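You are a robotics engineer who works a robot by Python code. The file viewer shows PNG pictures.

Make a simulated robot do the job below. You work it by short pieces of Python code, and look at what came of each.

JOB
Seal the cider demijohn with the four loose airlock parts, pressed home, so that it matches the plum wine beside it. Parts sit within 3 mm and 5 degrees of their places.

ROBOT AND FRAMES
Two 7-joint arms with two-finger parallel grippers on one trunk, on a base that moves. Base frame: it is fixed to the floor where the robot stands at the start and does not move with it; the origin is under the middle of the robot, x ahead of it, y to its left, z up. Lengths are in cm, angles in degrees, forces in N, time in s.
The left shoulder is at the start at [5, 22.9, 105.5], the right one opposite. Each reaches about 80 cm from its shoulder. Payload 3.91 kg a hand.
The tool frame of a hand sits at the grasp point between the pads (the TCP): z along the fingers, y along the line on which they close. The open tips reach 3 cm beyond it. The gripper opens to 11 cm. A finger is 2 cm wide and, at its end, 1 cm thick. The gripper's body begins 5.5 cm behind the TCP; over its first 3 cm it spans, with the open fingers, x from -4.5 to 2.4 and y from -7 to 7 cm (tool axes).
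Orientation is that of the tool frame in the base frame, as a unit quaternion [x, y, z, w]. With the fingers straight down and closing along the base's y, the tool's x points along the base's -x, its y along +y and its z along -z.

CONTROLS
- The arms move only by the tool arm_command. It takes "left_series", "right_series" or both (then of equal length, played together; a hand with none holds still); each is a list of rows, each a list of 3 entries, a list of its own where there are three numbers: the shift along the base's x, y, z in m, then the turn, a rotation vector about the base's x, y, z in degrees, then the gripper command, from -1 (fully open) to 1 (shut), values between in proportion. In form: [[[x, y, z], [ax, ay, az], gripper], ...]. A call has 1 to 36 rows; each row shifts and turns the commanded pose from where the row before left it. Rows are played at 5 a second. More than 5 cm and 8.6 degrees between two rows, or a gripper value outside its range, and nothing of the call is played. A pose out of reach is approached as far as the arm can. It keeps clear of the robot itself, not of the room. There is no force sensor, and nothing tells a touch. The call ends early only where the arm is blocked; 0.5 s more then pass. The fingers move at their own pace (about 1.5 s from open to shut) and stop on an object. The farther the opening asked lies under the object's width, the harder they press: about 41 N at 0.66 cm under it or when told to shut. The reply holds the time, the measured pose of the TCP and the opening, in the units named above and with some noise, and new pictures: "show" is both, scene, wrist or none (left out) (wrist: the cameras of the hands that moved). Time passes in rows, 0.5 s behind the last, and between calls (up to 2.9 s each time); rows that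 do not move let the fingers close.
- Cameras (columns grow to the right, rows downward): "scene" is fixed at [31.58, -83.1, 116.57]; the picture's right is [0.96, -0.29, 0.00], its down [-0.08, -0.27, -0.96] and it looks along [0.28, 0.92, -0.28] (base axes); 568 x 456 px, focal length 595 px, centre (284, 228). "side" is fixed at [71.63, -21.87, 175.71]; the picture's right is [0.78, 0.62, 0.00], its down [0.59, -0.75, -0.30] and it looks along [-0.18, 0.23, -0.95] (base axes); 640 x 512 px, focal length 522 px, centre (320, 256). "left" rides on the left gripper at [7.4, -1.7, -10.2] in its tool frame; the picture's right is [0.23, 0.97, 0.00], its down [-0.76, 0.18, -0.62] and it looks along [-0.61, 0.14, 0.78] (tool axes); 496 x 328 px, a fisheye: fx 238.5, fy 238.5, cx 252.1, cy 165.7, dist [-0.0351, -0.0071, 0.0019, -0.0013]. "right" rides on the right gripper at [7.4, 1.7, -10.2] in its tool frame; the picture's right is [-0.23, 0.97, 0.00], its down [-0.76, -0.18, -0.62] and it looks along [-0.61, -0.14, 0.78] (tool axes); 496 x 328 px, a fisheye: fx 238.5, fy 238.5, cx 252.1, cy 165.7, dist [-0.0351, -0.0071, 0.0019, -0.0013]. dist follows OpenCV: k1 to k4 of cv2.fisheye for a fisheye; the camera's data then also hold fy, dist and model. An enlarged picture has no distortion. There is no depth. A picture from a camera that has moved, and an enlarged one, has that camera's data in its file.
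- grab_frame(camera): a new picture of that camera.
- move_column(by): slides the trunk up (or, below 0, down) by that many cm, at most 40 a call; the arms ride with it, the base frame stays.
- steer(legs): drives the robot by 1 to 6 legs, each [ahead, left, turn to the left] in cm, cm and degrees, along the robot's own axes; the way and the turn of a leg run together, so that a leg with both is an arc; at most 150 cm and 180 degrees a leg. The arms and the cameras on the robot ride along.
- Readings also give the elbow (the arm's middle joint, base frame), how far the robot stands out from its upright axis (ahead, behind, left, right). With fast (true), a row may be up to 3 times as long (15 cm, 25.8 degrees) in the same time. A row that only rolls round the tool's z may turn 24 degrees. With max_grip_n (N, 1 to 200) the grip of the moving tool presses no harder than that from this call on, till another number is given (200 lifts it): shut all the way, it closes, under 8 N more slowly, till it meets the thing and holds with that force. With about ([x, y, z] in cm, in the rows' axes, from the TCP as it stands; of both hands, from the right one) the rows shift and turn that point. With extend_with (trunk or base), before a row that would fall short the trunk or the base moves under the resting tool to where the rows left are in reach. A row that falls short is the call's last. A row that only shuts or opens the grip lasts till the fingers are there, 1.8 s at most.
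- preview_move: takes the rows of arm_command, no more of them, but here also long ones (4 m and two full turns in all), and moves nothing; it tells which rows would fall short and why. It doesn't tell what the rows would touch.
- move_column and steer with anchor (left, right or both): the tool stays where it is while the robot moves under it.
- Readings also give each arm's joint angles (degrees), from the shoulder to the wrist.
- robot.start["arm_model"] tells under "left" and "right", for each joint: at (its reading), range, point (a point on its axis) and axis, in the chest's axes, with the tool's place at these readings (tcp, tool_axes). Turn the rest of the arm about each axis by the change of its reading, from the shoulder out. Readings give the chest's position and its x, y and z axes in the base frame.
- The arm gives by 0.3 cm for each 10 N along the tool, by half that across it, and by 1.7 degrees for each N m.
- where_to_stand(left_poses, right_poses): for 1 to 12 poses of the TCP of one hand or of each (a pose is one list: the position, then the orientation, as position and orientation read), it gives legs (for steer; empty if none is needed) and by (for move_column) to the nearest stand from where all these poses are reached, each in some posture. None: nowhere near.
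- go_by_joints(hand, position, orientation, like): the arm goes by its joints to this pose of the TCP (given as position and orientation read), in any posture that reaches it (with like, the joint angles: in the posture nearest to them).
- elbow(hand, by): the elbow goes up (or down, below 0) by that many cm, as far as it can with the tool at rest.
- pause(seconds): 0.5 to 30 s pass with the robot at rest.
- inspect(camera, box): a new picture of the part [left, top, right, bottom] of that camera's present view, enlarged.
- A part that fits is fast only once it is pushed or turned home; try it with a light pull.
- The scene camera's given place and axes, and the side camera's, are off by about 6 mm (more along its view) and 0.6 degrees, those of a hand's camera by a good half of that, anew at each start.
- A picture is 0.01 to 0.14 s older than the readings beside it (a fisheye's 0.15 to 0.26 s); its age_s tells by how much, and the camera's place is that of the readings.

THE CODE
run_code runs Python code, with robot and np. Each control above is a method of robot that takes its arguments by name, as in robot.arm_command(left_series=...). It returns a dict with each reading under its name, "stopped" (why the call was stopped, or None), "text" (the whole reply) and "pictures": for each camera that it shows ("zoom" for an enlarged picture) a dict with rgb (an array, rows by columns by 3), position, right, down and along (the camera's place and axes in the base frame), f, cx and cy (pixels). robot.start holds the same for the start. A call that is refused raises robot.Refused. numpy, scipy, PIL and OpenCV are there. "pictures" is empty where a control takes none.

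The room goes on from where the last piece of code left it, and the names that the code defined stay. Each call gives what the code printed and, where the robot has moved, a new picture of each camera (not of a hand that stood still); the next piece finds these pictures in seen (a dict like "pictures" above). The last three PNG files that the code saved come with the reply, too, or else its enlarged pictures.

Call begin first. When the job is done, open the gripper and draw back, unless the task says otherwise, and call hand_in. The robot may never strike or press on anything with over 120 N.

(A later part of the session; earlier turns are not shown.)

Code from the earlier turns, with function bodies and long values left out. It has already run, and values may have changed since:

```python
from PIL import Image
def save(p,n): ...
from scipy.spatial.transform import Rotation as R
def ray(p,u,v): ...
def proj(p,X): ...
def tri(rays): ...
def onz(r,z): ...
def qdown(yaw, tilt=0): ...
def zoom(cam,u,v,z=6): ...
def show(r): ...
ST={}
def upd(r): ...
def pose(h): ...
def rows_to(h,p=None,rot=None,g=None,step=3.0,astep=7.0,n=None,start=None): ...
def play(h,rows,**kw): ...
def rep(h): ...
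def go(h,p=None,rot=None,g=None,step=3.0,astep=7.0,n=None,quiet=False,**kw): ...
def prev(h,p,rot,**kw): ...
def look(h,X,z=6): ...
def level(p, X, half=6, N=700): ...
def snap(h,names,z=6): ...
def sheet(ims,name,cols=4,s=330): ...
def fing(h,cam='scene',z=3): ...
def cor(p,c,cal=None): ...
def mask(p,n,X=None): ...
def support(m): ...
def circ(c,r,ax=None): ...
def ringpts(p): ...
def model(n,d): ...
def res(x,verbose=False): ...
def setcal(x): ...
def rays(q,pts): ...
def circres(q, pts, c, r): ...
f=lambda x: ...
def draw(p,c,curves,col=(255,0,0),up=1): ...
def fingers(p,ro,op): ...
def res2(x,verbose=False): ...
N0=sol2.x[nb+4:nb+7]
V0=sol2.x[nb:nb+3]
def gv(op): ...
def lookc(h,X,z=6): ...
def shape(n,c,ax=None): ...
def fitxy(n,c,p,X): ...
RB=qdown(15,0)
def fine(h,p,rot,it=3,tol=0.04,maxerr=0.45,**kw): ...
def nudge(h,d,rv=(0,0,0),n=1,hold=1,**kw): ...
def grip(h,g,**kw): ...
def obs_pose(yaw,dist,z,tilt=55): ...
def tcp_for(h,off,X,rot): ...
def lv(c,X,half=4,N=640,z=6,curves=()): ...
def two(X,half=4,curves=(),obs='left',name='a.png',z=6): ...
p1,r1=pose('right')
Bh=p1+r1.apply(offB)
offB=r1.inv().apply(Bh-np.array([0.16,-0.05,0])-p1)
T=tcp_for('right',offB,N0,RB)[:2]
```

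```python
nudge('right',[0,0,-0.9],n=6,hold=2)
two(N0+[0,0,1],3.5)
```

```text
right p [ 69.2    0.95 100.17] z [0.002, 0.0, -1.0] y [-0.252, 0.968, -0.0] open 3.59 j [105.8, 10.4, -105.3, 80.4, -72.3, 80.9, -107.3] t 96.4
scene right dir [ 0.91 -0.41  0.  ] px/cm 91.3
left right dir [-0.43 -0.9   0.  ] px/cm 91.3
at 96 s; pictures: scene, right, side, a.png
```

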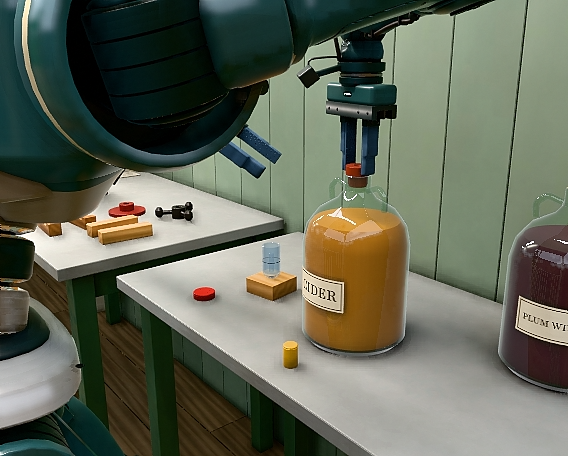

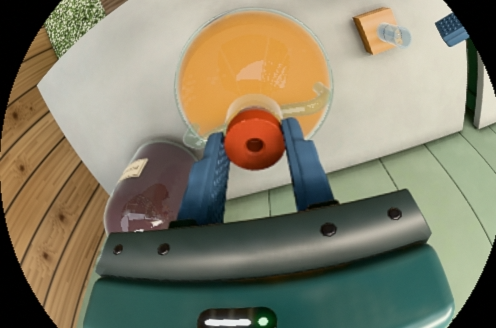

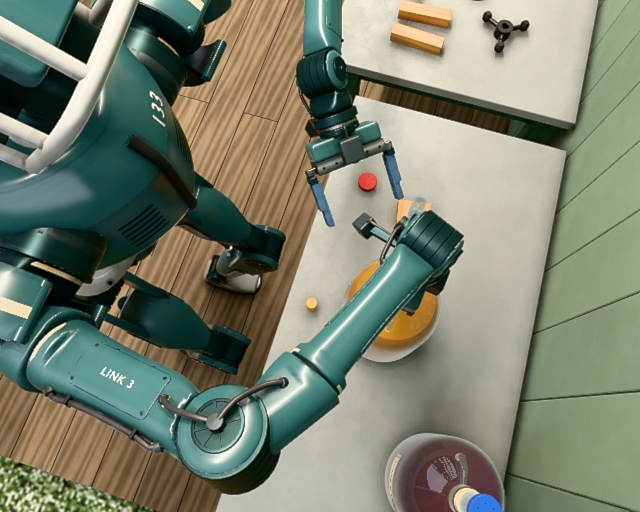

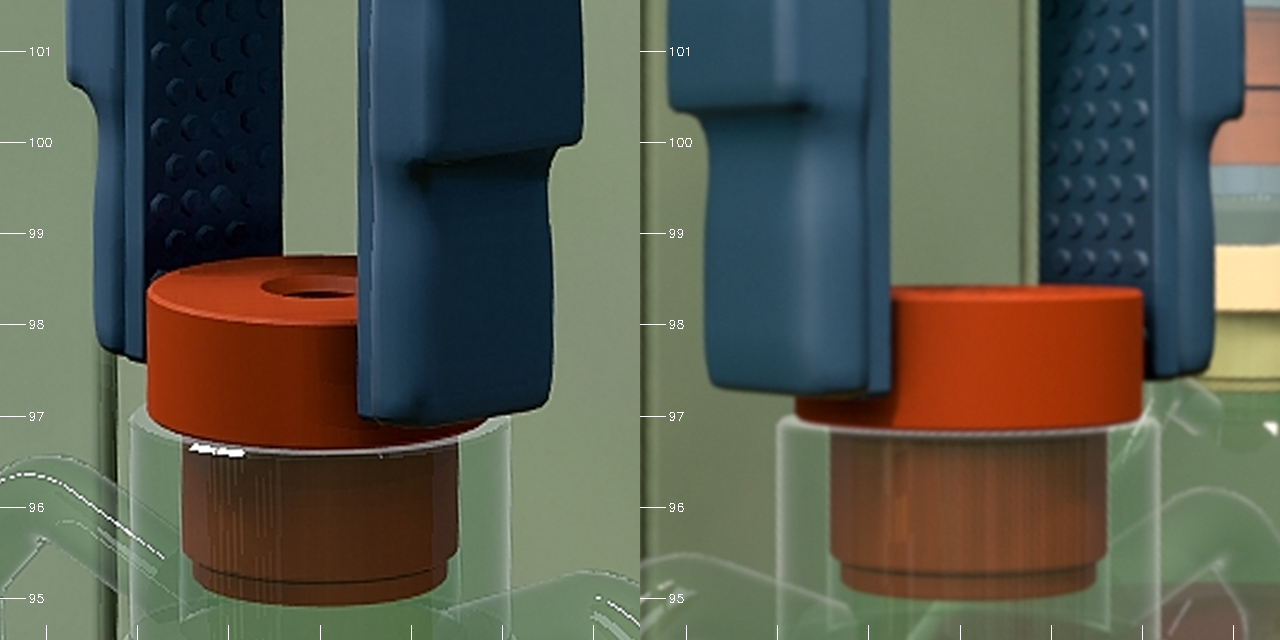

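```python
nudge('right',[0,0,-0.45],n=3,hold=3)
a=lv('scene',N0+[0,0,1],3.5)
nudge('right',[0,0,0.78],n=4,hold=2)
nudge('right',[0,0,0.18],n=2,hold=2)
b=lv('scene',N0+[0,0,1],3.5)
Image.fromarray(np.hstack([a,b])).save('a.png')
```

```text
right p [ 69.2    0.95 100.17] z [-0.0, 0.002, -1.0] y [-0.254, 0.967, 0.002] open 3.59 j [105.8, 10.4, -105.3, 80.4, -72.4, 80.8, -107.3] t 97.7
scene right dir [ 0.91 -0.41  0.  ] px/cm 91.3
right p [ 69.2    0.95 100.17] z [-0.0, 0.002, -1.0] y [-0.254, 0.967, 0.002] open 3.59 j [105.8, 10.5, -105.2, 80.6, -72.4, 80.8, -107.1] t 99.0
right p [ 69.21   0.95 100.17] z [0.0, 0.0, -1.0] y [-0.254, 0.967, 0.0] open 3.59 j [105.8, 10.5, -105.2, 80.6, -72.4, 80.9, -107.2] t 99.9
scene right dir [ 0.91 -0.41  0.  ] px/cm 91.3
at 100 s; pictures: scene, side, a.png
```

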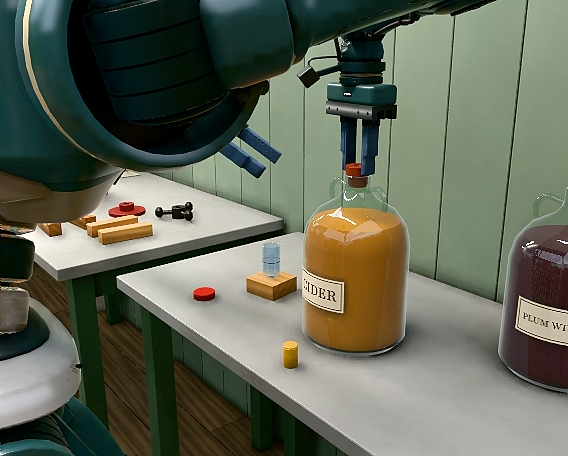

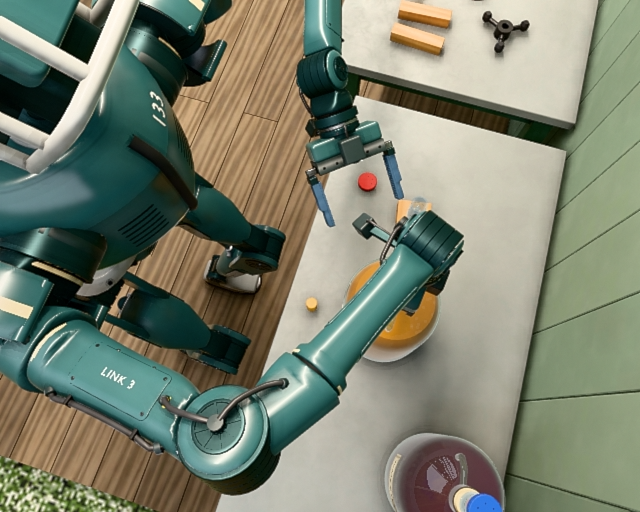

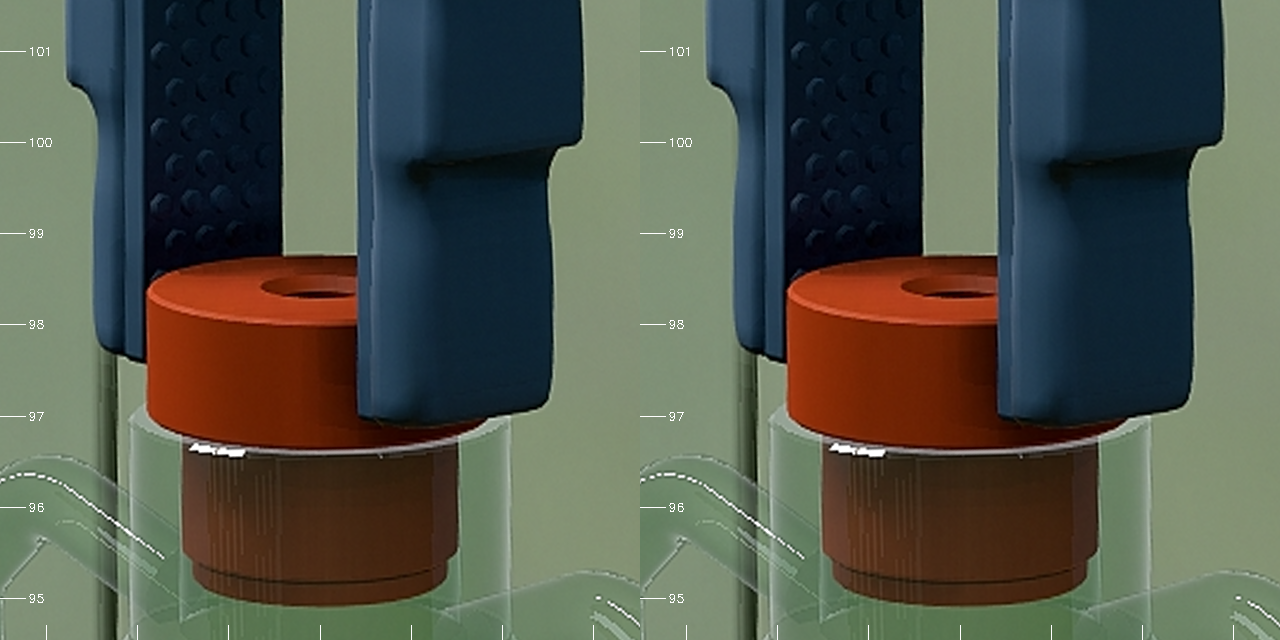

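```python
nudge('right',[0,0,-0.2],n=1,hold=1)
grip('right',gv(6.5))
nudge('right',[0,0,7],n=5)
two(N0+[0,0,1],3.5)
go('right',[70,-14,107],qdown(30,10),g=-1)
for yaw,d,t in[(115,16,50),(105,16,50),(125,17,45)]:
    prev('right',*obs_pose(yaw,d,101,t))
print(ST['right joints allow a turn about the tool\'s z of'] if 'right joints allow a turn about the tool\'s z of' in ST else None)
```

```text
right p [ 69.21   0.95 100.17] z [0.0, 0.0, -1.0] y [-0.254, 0.967, 0.0] open 3.59 j [105.8, 10.5, -105.2, 80.6, -72.4, 80.9, -107.2] t 100.4
right p [ 69.31   0.91 100.25] z [-0.0, 0.002, -1.0] y [-0.254, 0.967, 0.002] open 6.48 j [105.8, 10.5, -105.2, 80.4, -72.4, 80.9, -107.3] t 101.6
right p [ 69.31   0.88 107.43] z [0.002, 0.0, -1.0] y [-0.254, 0.967, -0.0] open 6.48 j [111.3, 10.3, -100.6, 77.3, -68.1, 88.5, -109.1] t 103.0
scene right dir [ 0.91 -0.41  0.  ] px/cm 91.3
left right dir [-0.43 -0.9   0.  ] px/cm 91.3
right p [ 69.98 -14.02 107.04] z [0.149, 0.09, -0.985] y [-0.506, 0.863, 0.002] open 11.02 j [117.0, 41.2, -103.1, 111.2, -77.9, 82.3, -121.5] t 104.5
right hand would fall short: row 6, 7, 8, 9, 10, 11 (row 6: joint 7 at its end (1 is at the shoulder); short by 0.5 cm and 5.0 degrees; another posture of the arm reaches the last pose; with extend_with the robot looks for a place from which the rows are in reach)
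right hand would fall short: row 6, 7, 8, 9, 10 (row 6: joint 7 at its end (1 is at the shoulder); short by 0.3 cm and 4.0 degrees; another posture of the arm reaches the last pose; with extend_with the robot looks for a place from which the rows are in reach)
right hand would fall short: row 6, 7, 8, 9, 10, 11, 12 (row 6: joint 7 at its end (1 is at the shoulder); short by 0.8 cm and 7.0 degrees; another posture of the arm reaches the last pose; with extend_with the robot looks for a place from which the rows are in reach)
[310.0, -50.0]
at 104 s; pictures: scene, right, side, a.png
```

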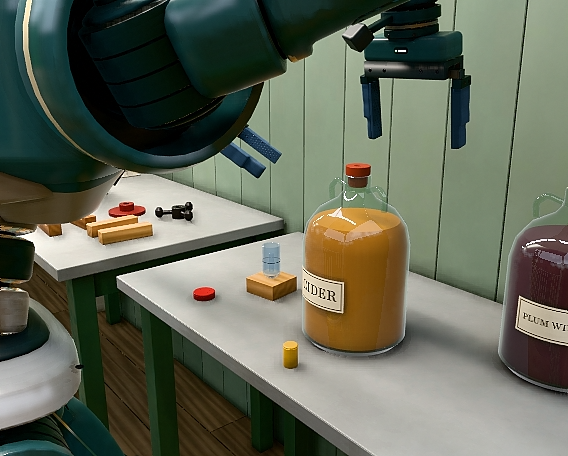

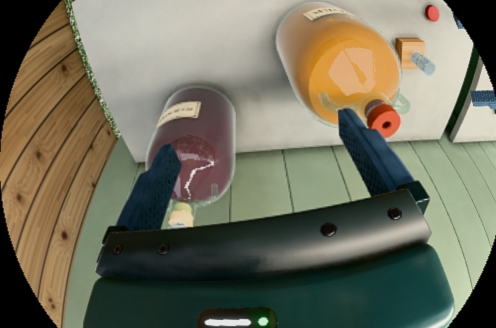

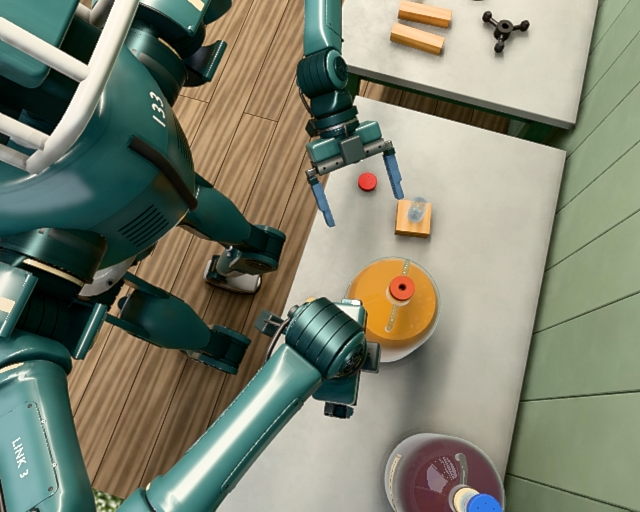

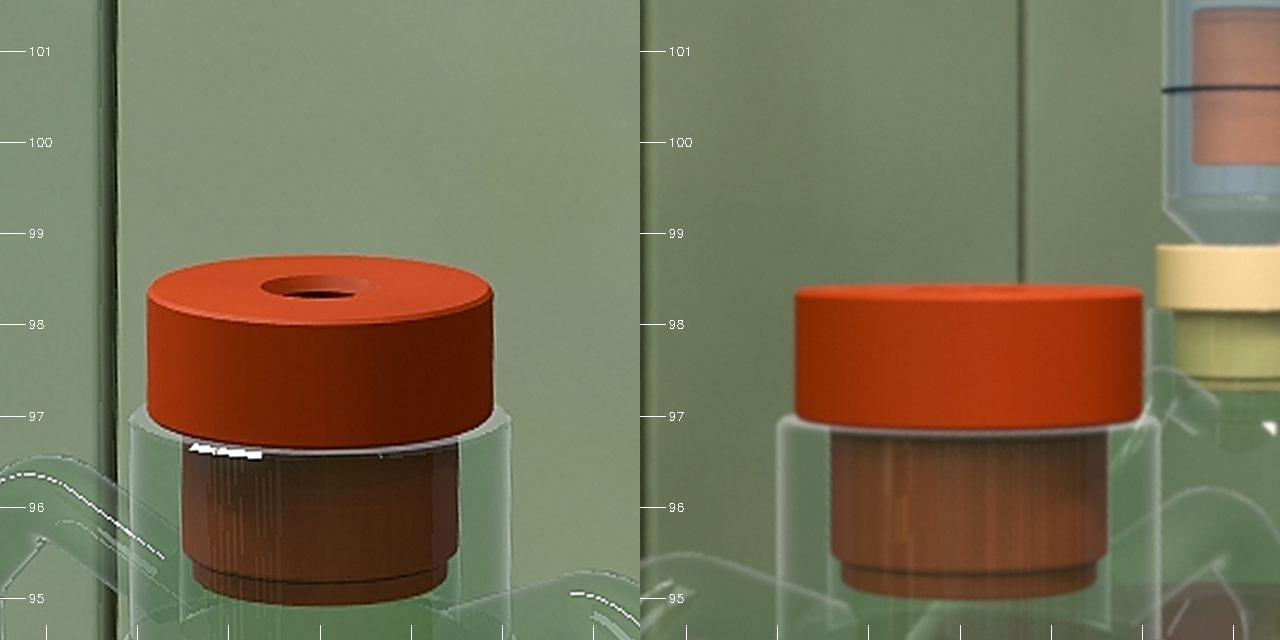

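```python
go('right',[66,-24,110],qdown(30,0))
P,Ro=obs_pose(110,15,101.5,50)
rows=[[[0,0,0],[0,0,-20],-1]]*14
rows2=rows_to('right',P,Ro,step=3,astep=7,start=(np.array([66,-24,110.]),qdown(110,0)))
print(robot.preview_move(right_series=rows+rows2)['text'])
```

```text
right p [ 66.05 -23.94 109.76] z [-0.001, -0.002, -1.0] y [-0.5, 0.866, -0.001] open 11.02 j [123.2, 56.6, -102.1, 119.7, -66.6, 94.9, -126.9] t 105.7
every row is in reach
at 106 s; pictures: scene, right, side
```

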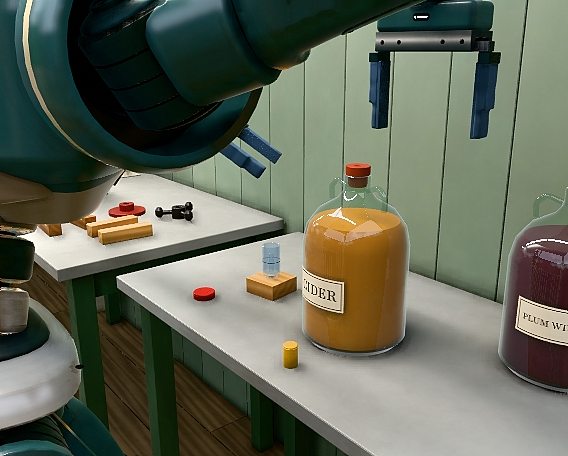

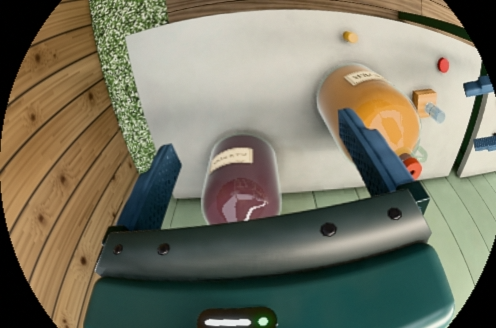

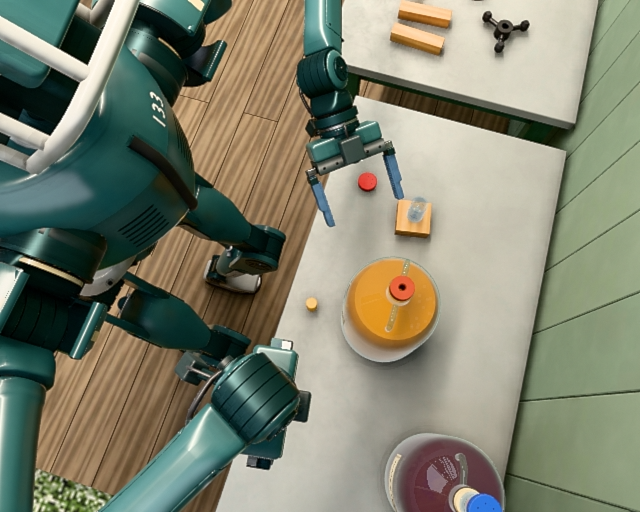

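```python
play('right',rows);rep('right')
go('right',P+[-1,-1,4],Ro);
go('right',P,Ro,step=2)
go('left',[54,19,98],qdown(10,10))
go('left',[V0[0],V0[1],90],qdown(15,0),g=gv(6.5))
upd(robot.pause(seconds=.6))
a=lv('right',N0+[0,0,2.5],4.5);b=lv('scene',V0,5.5)
Image.fromarray(np.hstack([a,b])).save('a.png')
```

```text
right p [ 66.04 -24.01 110.01] z [0.003, -0.002, -1.0] y [-0.944, -0.33, -0.002] open 11.02 j [143.6, 51.0, -127.1, 119.9, -59.2, 82.5, 147.6] t 108.9
right p [ 73.34 -14.15 105.43] z [-0.269, 0.718, -0.642] y [-0.935, -0.354, -0.004] open 11.02 j [110.1, 56.9, -113.1, 99.8, -34.7, 54.5, 112.1] t 110.9
right p [ 74.39 -13.19 101.49] z [-0.257, 0.723, -0.641] y [-0.941, -0.337, -0.003] open 11.02 j [106.1, 54.2, -115.6, 97.4, -33.5, 49.9, 107.8] t 111.9
left p [54.02 18.96 97.99] z [0.172, 0.029, -0.985] y [-0.174, 0.985, -0.001] open 11.0 j [106.5, 59.2, -105.8, 123.7, -91.9, 78.1, -126.6] t 114.1
left p [61.11 22.5  89.89] z [-0.002, -0.0, -1.0] y [-0.262, 0.965, 0.0] open 6.56 j [94.9, 45.3, -107.8, 95.5, -87.7, 75.6, -136.3] t 115.4
right right dir [ 0.96  0.28 -0.  ] px/cm 71.0
scene right dir [ 0.96 -0.27  0.  ] px/cm 58.1
at 116 s; pictures: scene, right, left, side, a.png
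```

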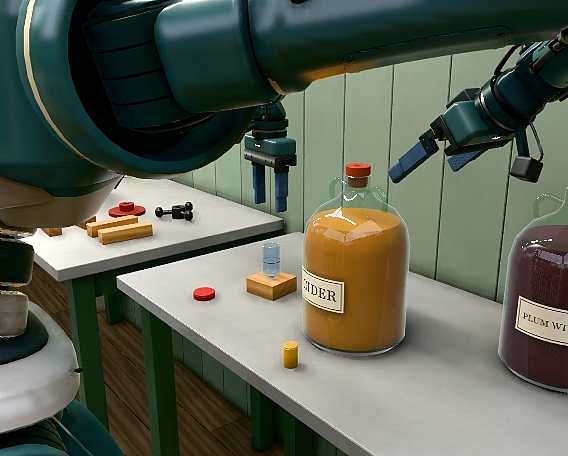

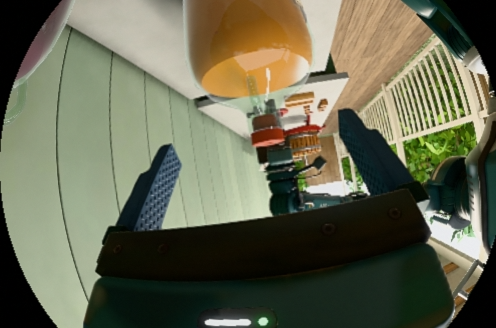

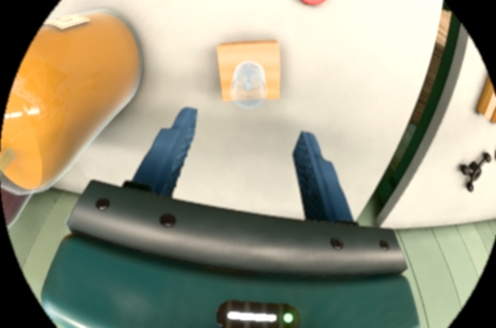

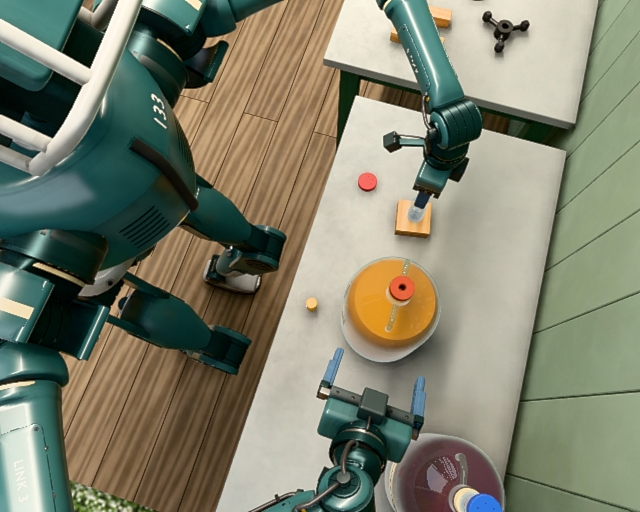

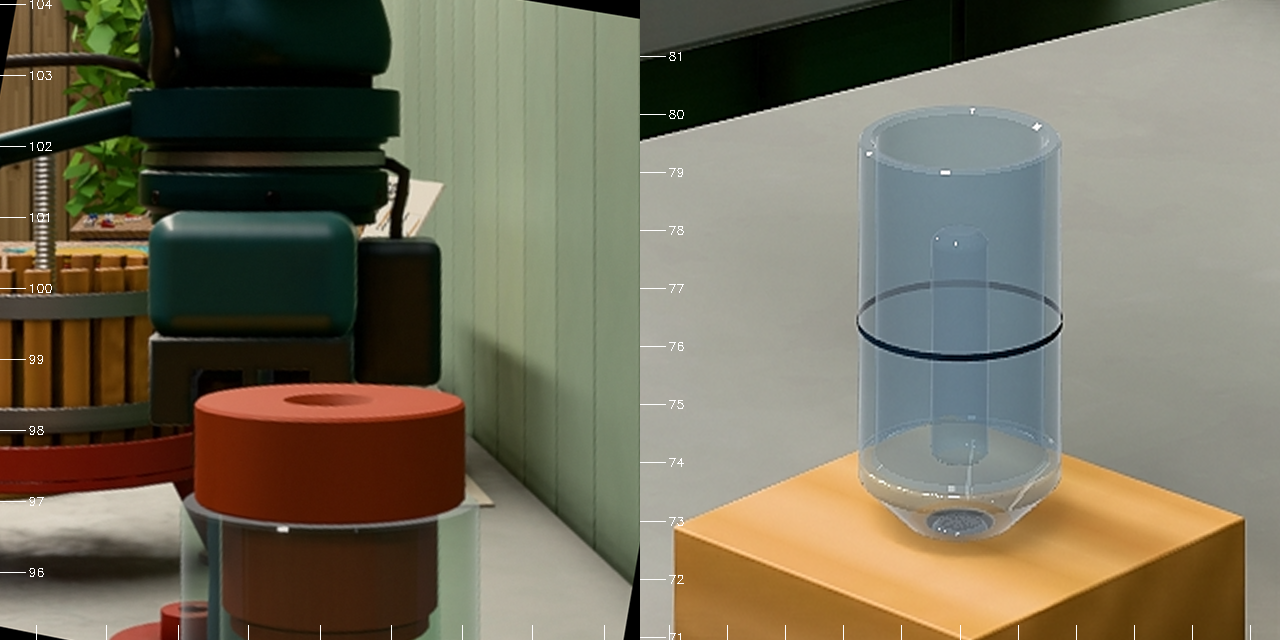

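```python
RV=qdown(15,0)
go('left',[V0[0],V0[1],83.6],RV,step=1.5)
upd(robot.pause(seconds=1))
def vshape(V,ax=None):
    ax=R.identity() if ax is None else ax
    return [circ(V+ax.apply([0,0,z]),r,ax) for z,r in[(0,1.78),(3.09,1.75),(-3.46,.55)]]
p=lookc('left',V0,4);a=draw(p,'left',vshape(V0))
p=lookc('scene',V0+[0,0,2]);b=draw(p,'scene',vshape(V0)+fingers(*pose('left'),ST['left_opening']))
sheet([a,b],'a.png',2,600)
```

```text
left p [61.3  22.25 83.63] z [-0.002, 0.004, -1.0] y [-0.252, 0.968, 0.004] open 6.56 j [88.2, 42.5, -110.8, 91.6, -92.1, 68.1, -136.5] t 117.4
at 118 s; pictures: scene, left, side, a.png
```

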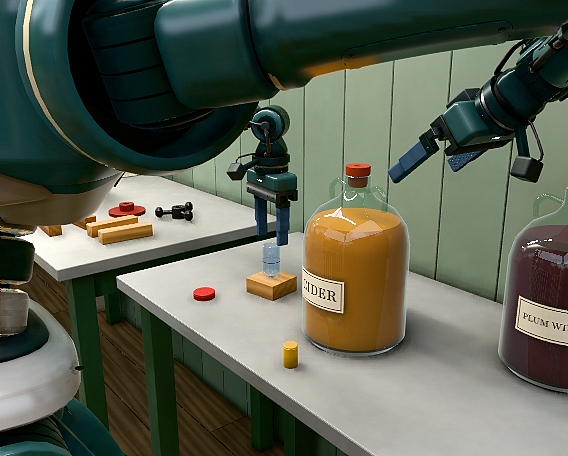

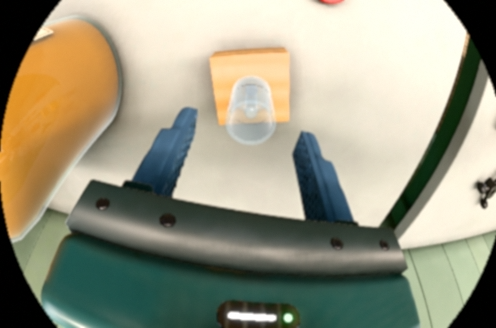

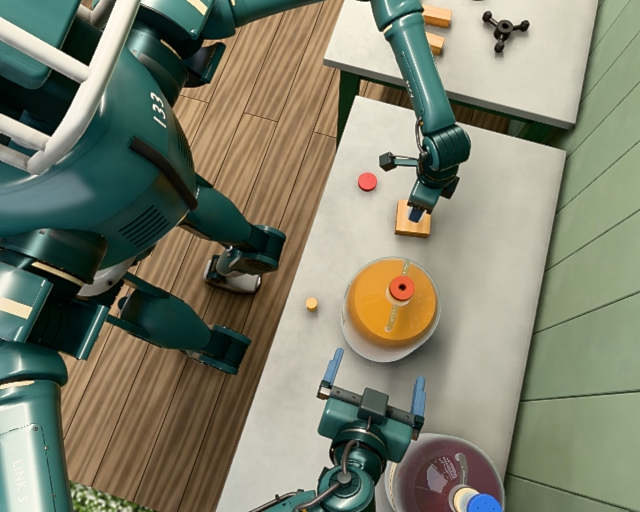

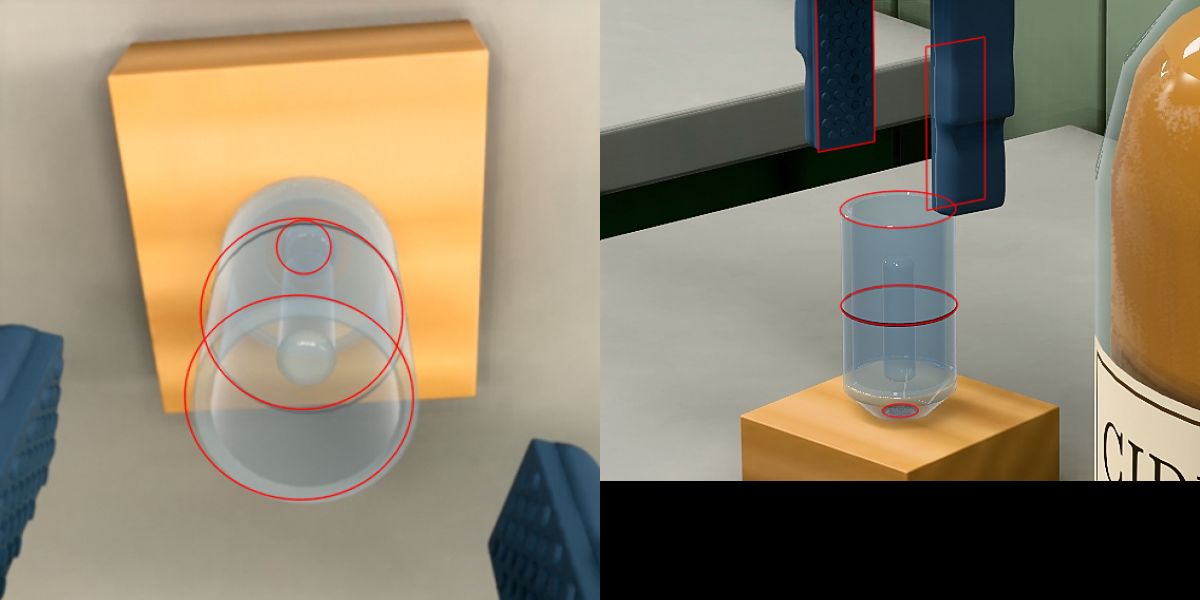

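```python
nudge('left',[-0.03,0.13,-3.85],n=5,hold=2)
save(lookc('left',V0,4),'b.png')
grip('left',gv(4.4))
grip('left',1,max_grip_n=35)
upd(robot.pause(seconds=.6));rep('left')
pg,rg=pose('left');offV=rg.inv().apply(V0-pg);print(offV)
nudge('left',[0,0,1.0],n=4,hold=1)
a=lv('scene',V0,5.5)
nudge('left',[0,0,3.5],n=7,hold=2)
b=lv('scene',V0,5.5)
Image.fromarray(np.hstack([a,b])).save('a.png')
```

```text
left p [61.37 22.44 79.8 ] z [-0.002, 0.004, -1.0] y [-0.252, 0.968, 0.004] open 6.56 j [83.9, 40.9, -111.6, 88.1, -94.3, 64.3, -137.2] t 119.8
left p [61.37 22.45 79.8 ] z [-0.002, 0.004, -1.0] y [-0.252, 0.968, 0.004] open 4.43 j [83.9, 40.9, -111.6, 88.2, -94.3, 64.3, -137.2] t 121.0
left p [61.42 22.35 79.86] z [-0.002, 0.004, -1.0] y [-0.252, 0.968, 0.004] open 3.34 j [83.9, 40.9, -111.6, 88.1, -94.3, 64.3, -137.3] t 122.4
left p [61.42 22.34 79.86] z [-0.002, 0.004, -1.0] y [-0.252, 0.968, 0.004] open 3.34 j [83.9, 40.9, -111.6, 88.1, -94.3, 64.3, -137.3] t 123.0
[0.14 0.07 3.4 ]
left p [61.32 22.42 80.88] z [-0.002, 0.004, -1.0] y [-0.252, 0.968, 0.004] open 3.34 j [84.9, 41.5, -111.2, 89.0, -93.8, 65.4, -137.2] t 124.1
scene right dir [ 0.96 -0.27  0.  ] px/cm 58.1
left p [61.36 22.46 84.35] z [-0.002, 0.004, -1.0] y [-0.252, 0.968, 0.004] open 3.34 j [88.4, 43.2, -109.7, 92.0, -92.1, 69.3, -136.9] t 126.0
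scene right dir [ 0.96 -0.27  0.  ] px/cm 58.1
at 126 s; pictures: scene, left, side, b.png, a.png
```

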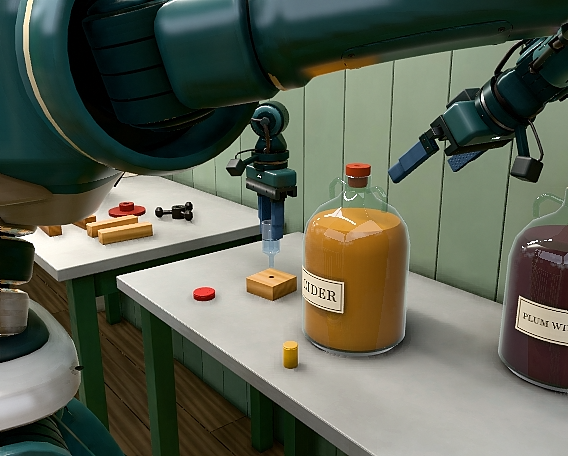

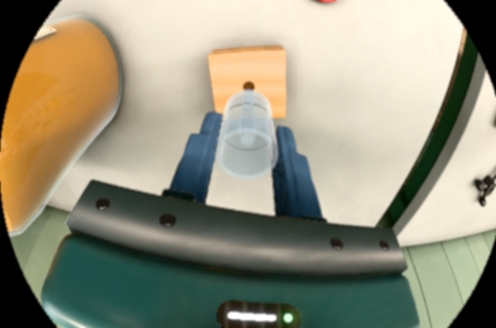

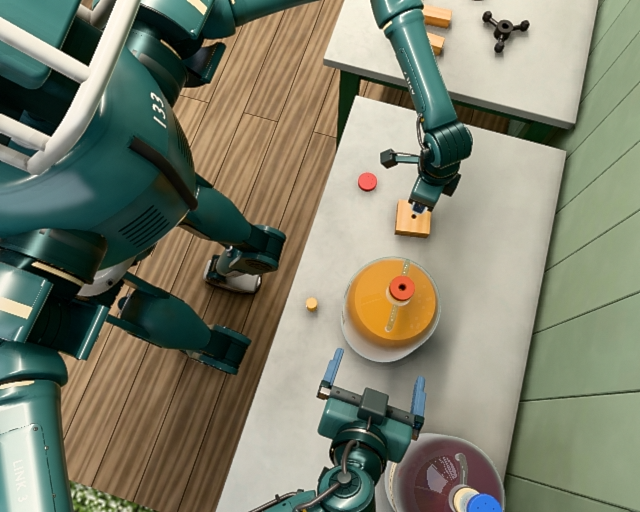

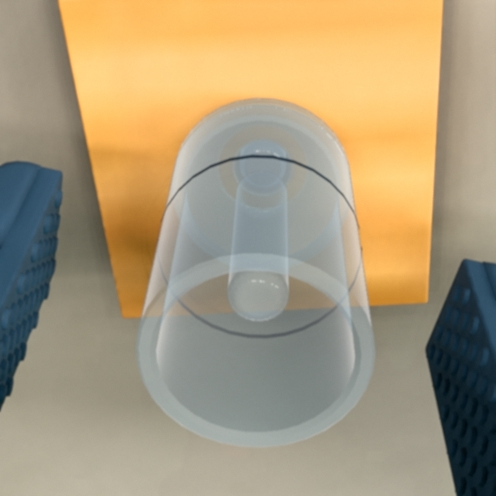

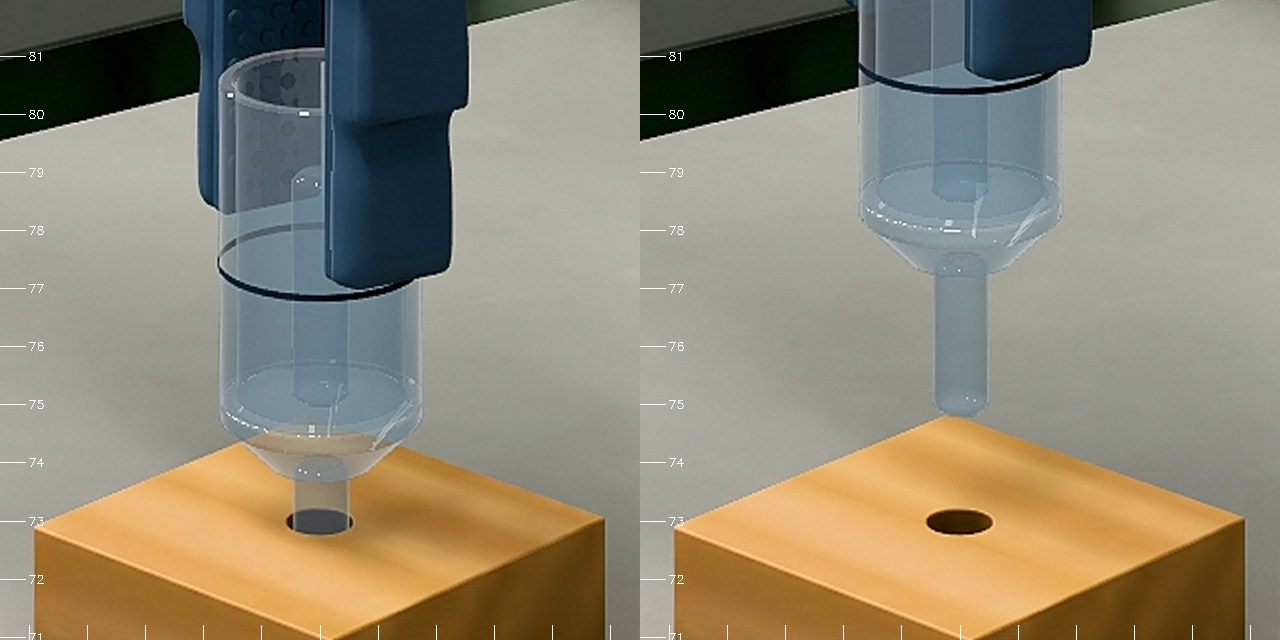

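```python
rows=[[[0,0,.27],[0,0,0],1],[[.08,-.215,0],[0,0,0],1],[[0,0,-.06],[0,0,0],1]]
t=robot.preview_move(left_series=rows)['text'];print(t)
if 'every row' in t:
    go('left',[61.3,21,111],RV)
    T=tcp_for('left',offV,N0,RV)[:2];print(T)
    go('left',[*T,111],RV,step=2.5)
    go('left',[*T,108.6],RV,step=1)
    upd(robot.pause(seconds=.6));rep('left')
    two(N0+[0,0,3.5],3.5,obs='right')
```

```text
every row is in reach
left p [ 61.21  21.01 111.01] z [0.004, 0.001, -1.0] y [-0.26, 0.966, -0.001] open 3.34 j [114.6, 42.9, -97.6, 91.5, -71.9, 98.6, -137.0] t 128.2
[69.45  0.92]
left p [ 69.34   0.9  110.87] z [0.004, 0.001, -1.0] y [-0.262, 0.965, -0.001] open 3.34 j [112.8, 8.9, -96.1, 73.2, -68.0, 94.1, -121.9] t 130.5
left p [ 69.59   0.92 108.76] z [0.004, 0.001, -1.0] y [-0.26, 0.966, -0.001] open 3.34 j [110.7, 9.5, -97.1, 75.0, -69.6, 91.9, -121.2] t 131.4
left p [ 69.59   0.94 108.77] z [0.004, 0.001, -1.0] y [-0.26, 0.966, -0.001] open 3.34 j [110.7, 9.5, -97.1, 75.0, -69.5, 91.9, -121.2] t 132.0
scene right dir [ 0.91 -0.41  0.  ] px/cm 91.3
right right dir [ 0.96  0.28 -0.  ] px/cm 91.3
at 132 s; pictures: scene, left, side, a.png
```

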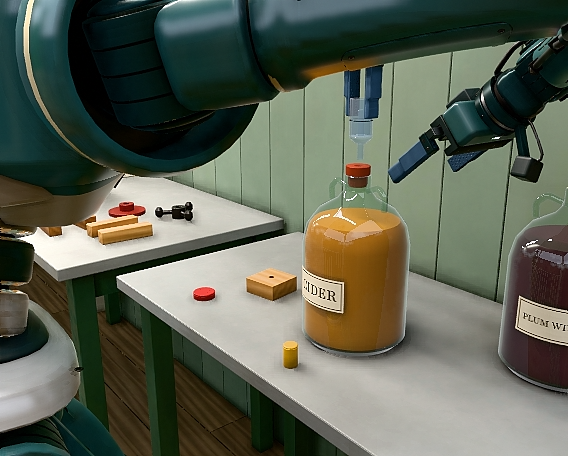

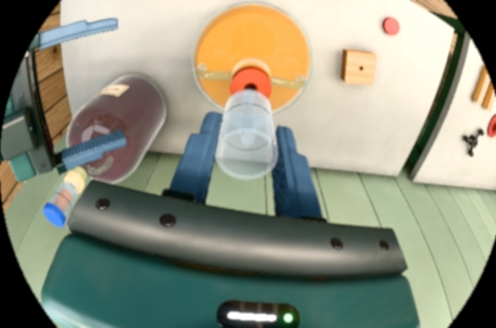

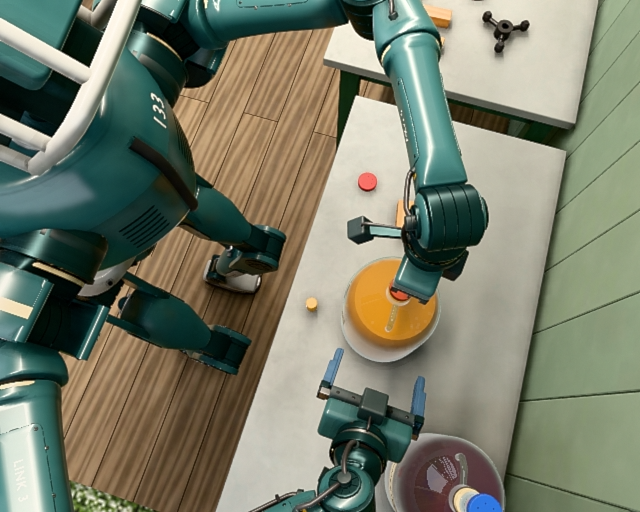

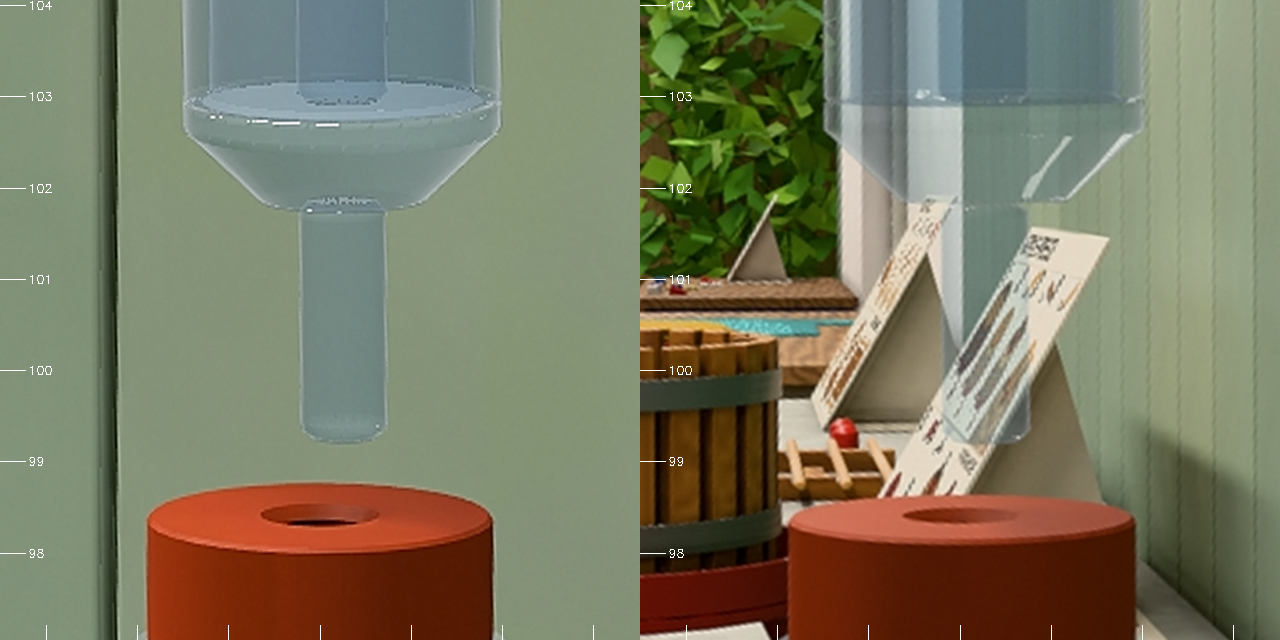

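```python
nudge('left',[-0.28,0,-0.6],n=3,hold=3)
two(N0+[0,0,2.5],2.5,obs='right')
```

```text
left p [ 69.31   0.86 108.2 ] z [0.004, 0.001, -1.0] y [-0.26, 0.966, -0.001] open 3.34 j [110.3, 9.9, -97.3, 76.1, -69.9, 91.3, -120.6] t 133.3
scene right dir [ 0.91 -0.41  0.  ] px/cm 127.8
right right dir [ 0.96  0.28 -0.  ] px/cm 127.8
at 133 s; pictures: scene, left, side, a.png
```

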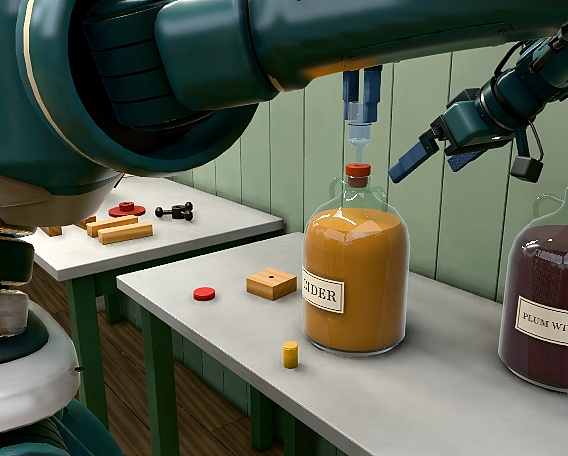

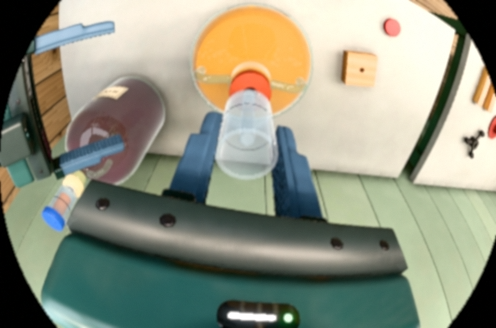

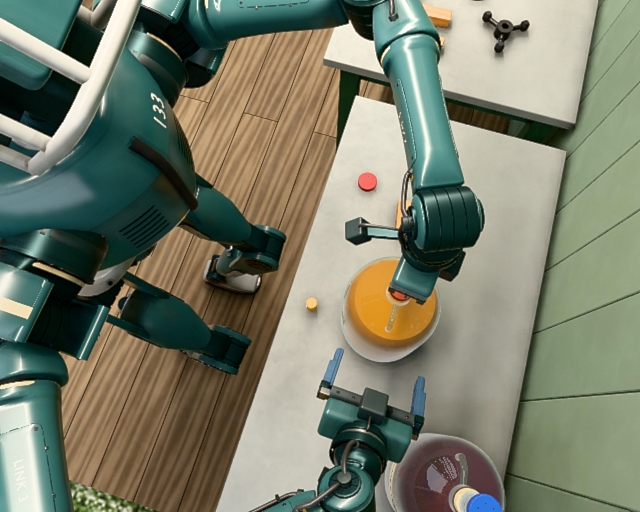

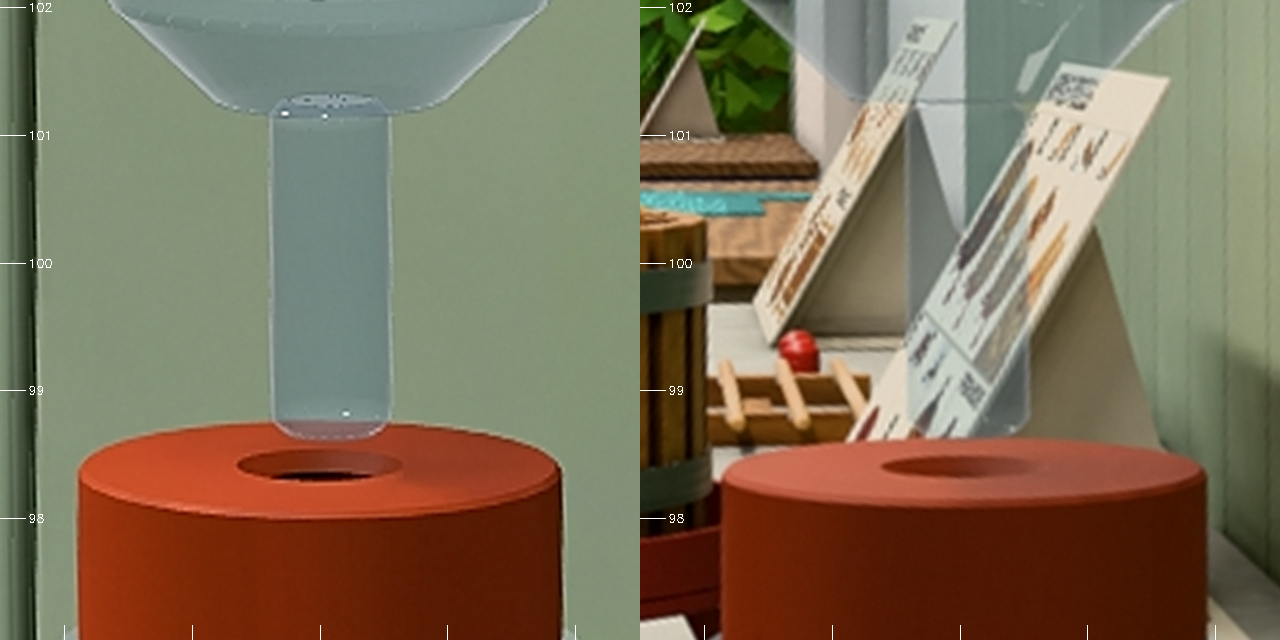

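```python
nudge('left',[-0.064,0.077,-0.15],n=1,hold=2)
nudge('left',[0,0,-1.1],n=6,hold=2)
two(N0+[0,0,2.5],2.5,obs='right')
```

```text
left p [ 69.24   1.09 107.85] z [0.004, 0.001, -1.0] y [-0.26, 0.966, -0.001] open 3.34 j [110.2, 10.2, -97.4, 76.6, -70.0, 91.1, -120.5] t 134.0
left p [ 69.2    0.88 106.84] z [0.004, 0.001, -1.0] y [-0.26, 0.966, -0.001] open 3.34 j [109.2, 10.3, -97.9, 77.3, -70.8, 90.0, -120.1] t 135.7
scene right dir [ 0.91 -0.41  0.  ] px/cm 127.8
right right dir [ 0.96  0.28 -0.  ] px/cm 127.8
at 136 s; pictures: scene, left, side, a.png
```

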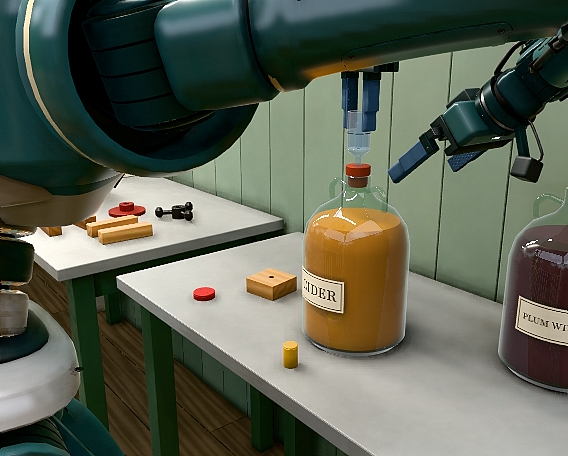

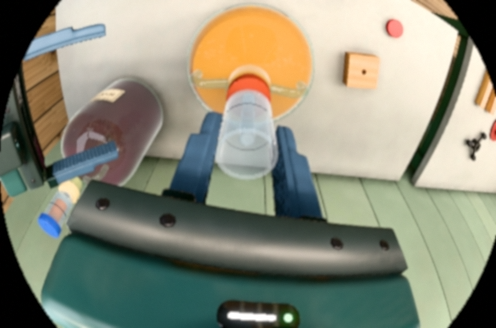

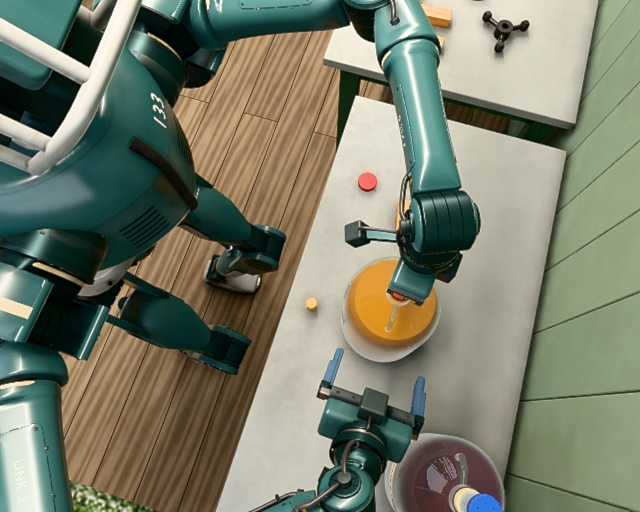

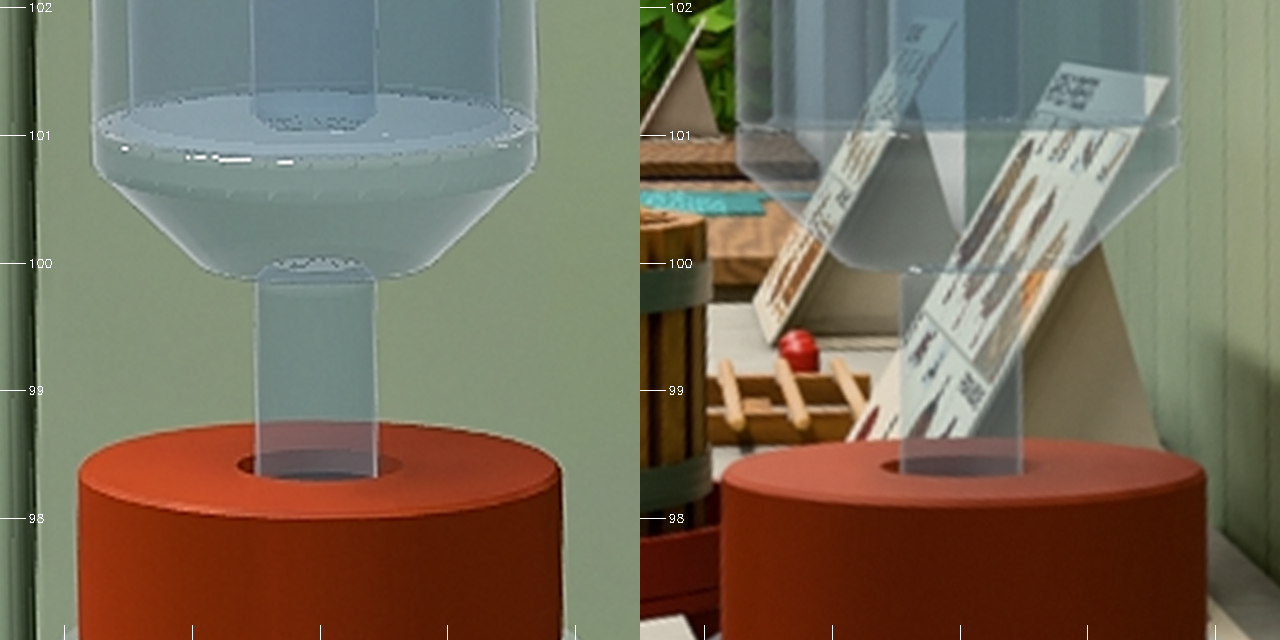

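```python
nudge('left',[0.04,0,-1.2],n=6,hold=1)
nudge('left',[0,0,-0.65],n=5,hold=2)
two(N0+[0,0,2.5],2.5,obs='right')
```

```text
left p [ 69.29   1.08 105.78] z [0.002, 0.0, -1.0] y [-0.262, 0.965, -0.0] open 3.34 j [108.1, 10.3, -98.4, 77.7, -71.6, 89.0, -119.9] t 137.3
left p [ 69.23   0.92 105.08] z [0.004, 0.001, -1.0] y [-0.262, 0.965, -0.001] open 3.34 j [107.8, 10.4, -98.6, 78.1, -72.0, 88.5, -119.7] t 138.7
scene right dir [ 0.91 -0.41  0.  ] px/cm 127.8
right right dir [ 0.96  0.28 -0.  ] px/cm 127.8
at 139 s; pictures: scene, left, side, a.png
```

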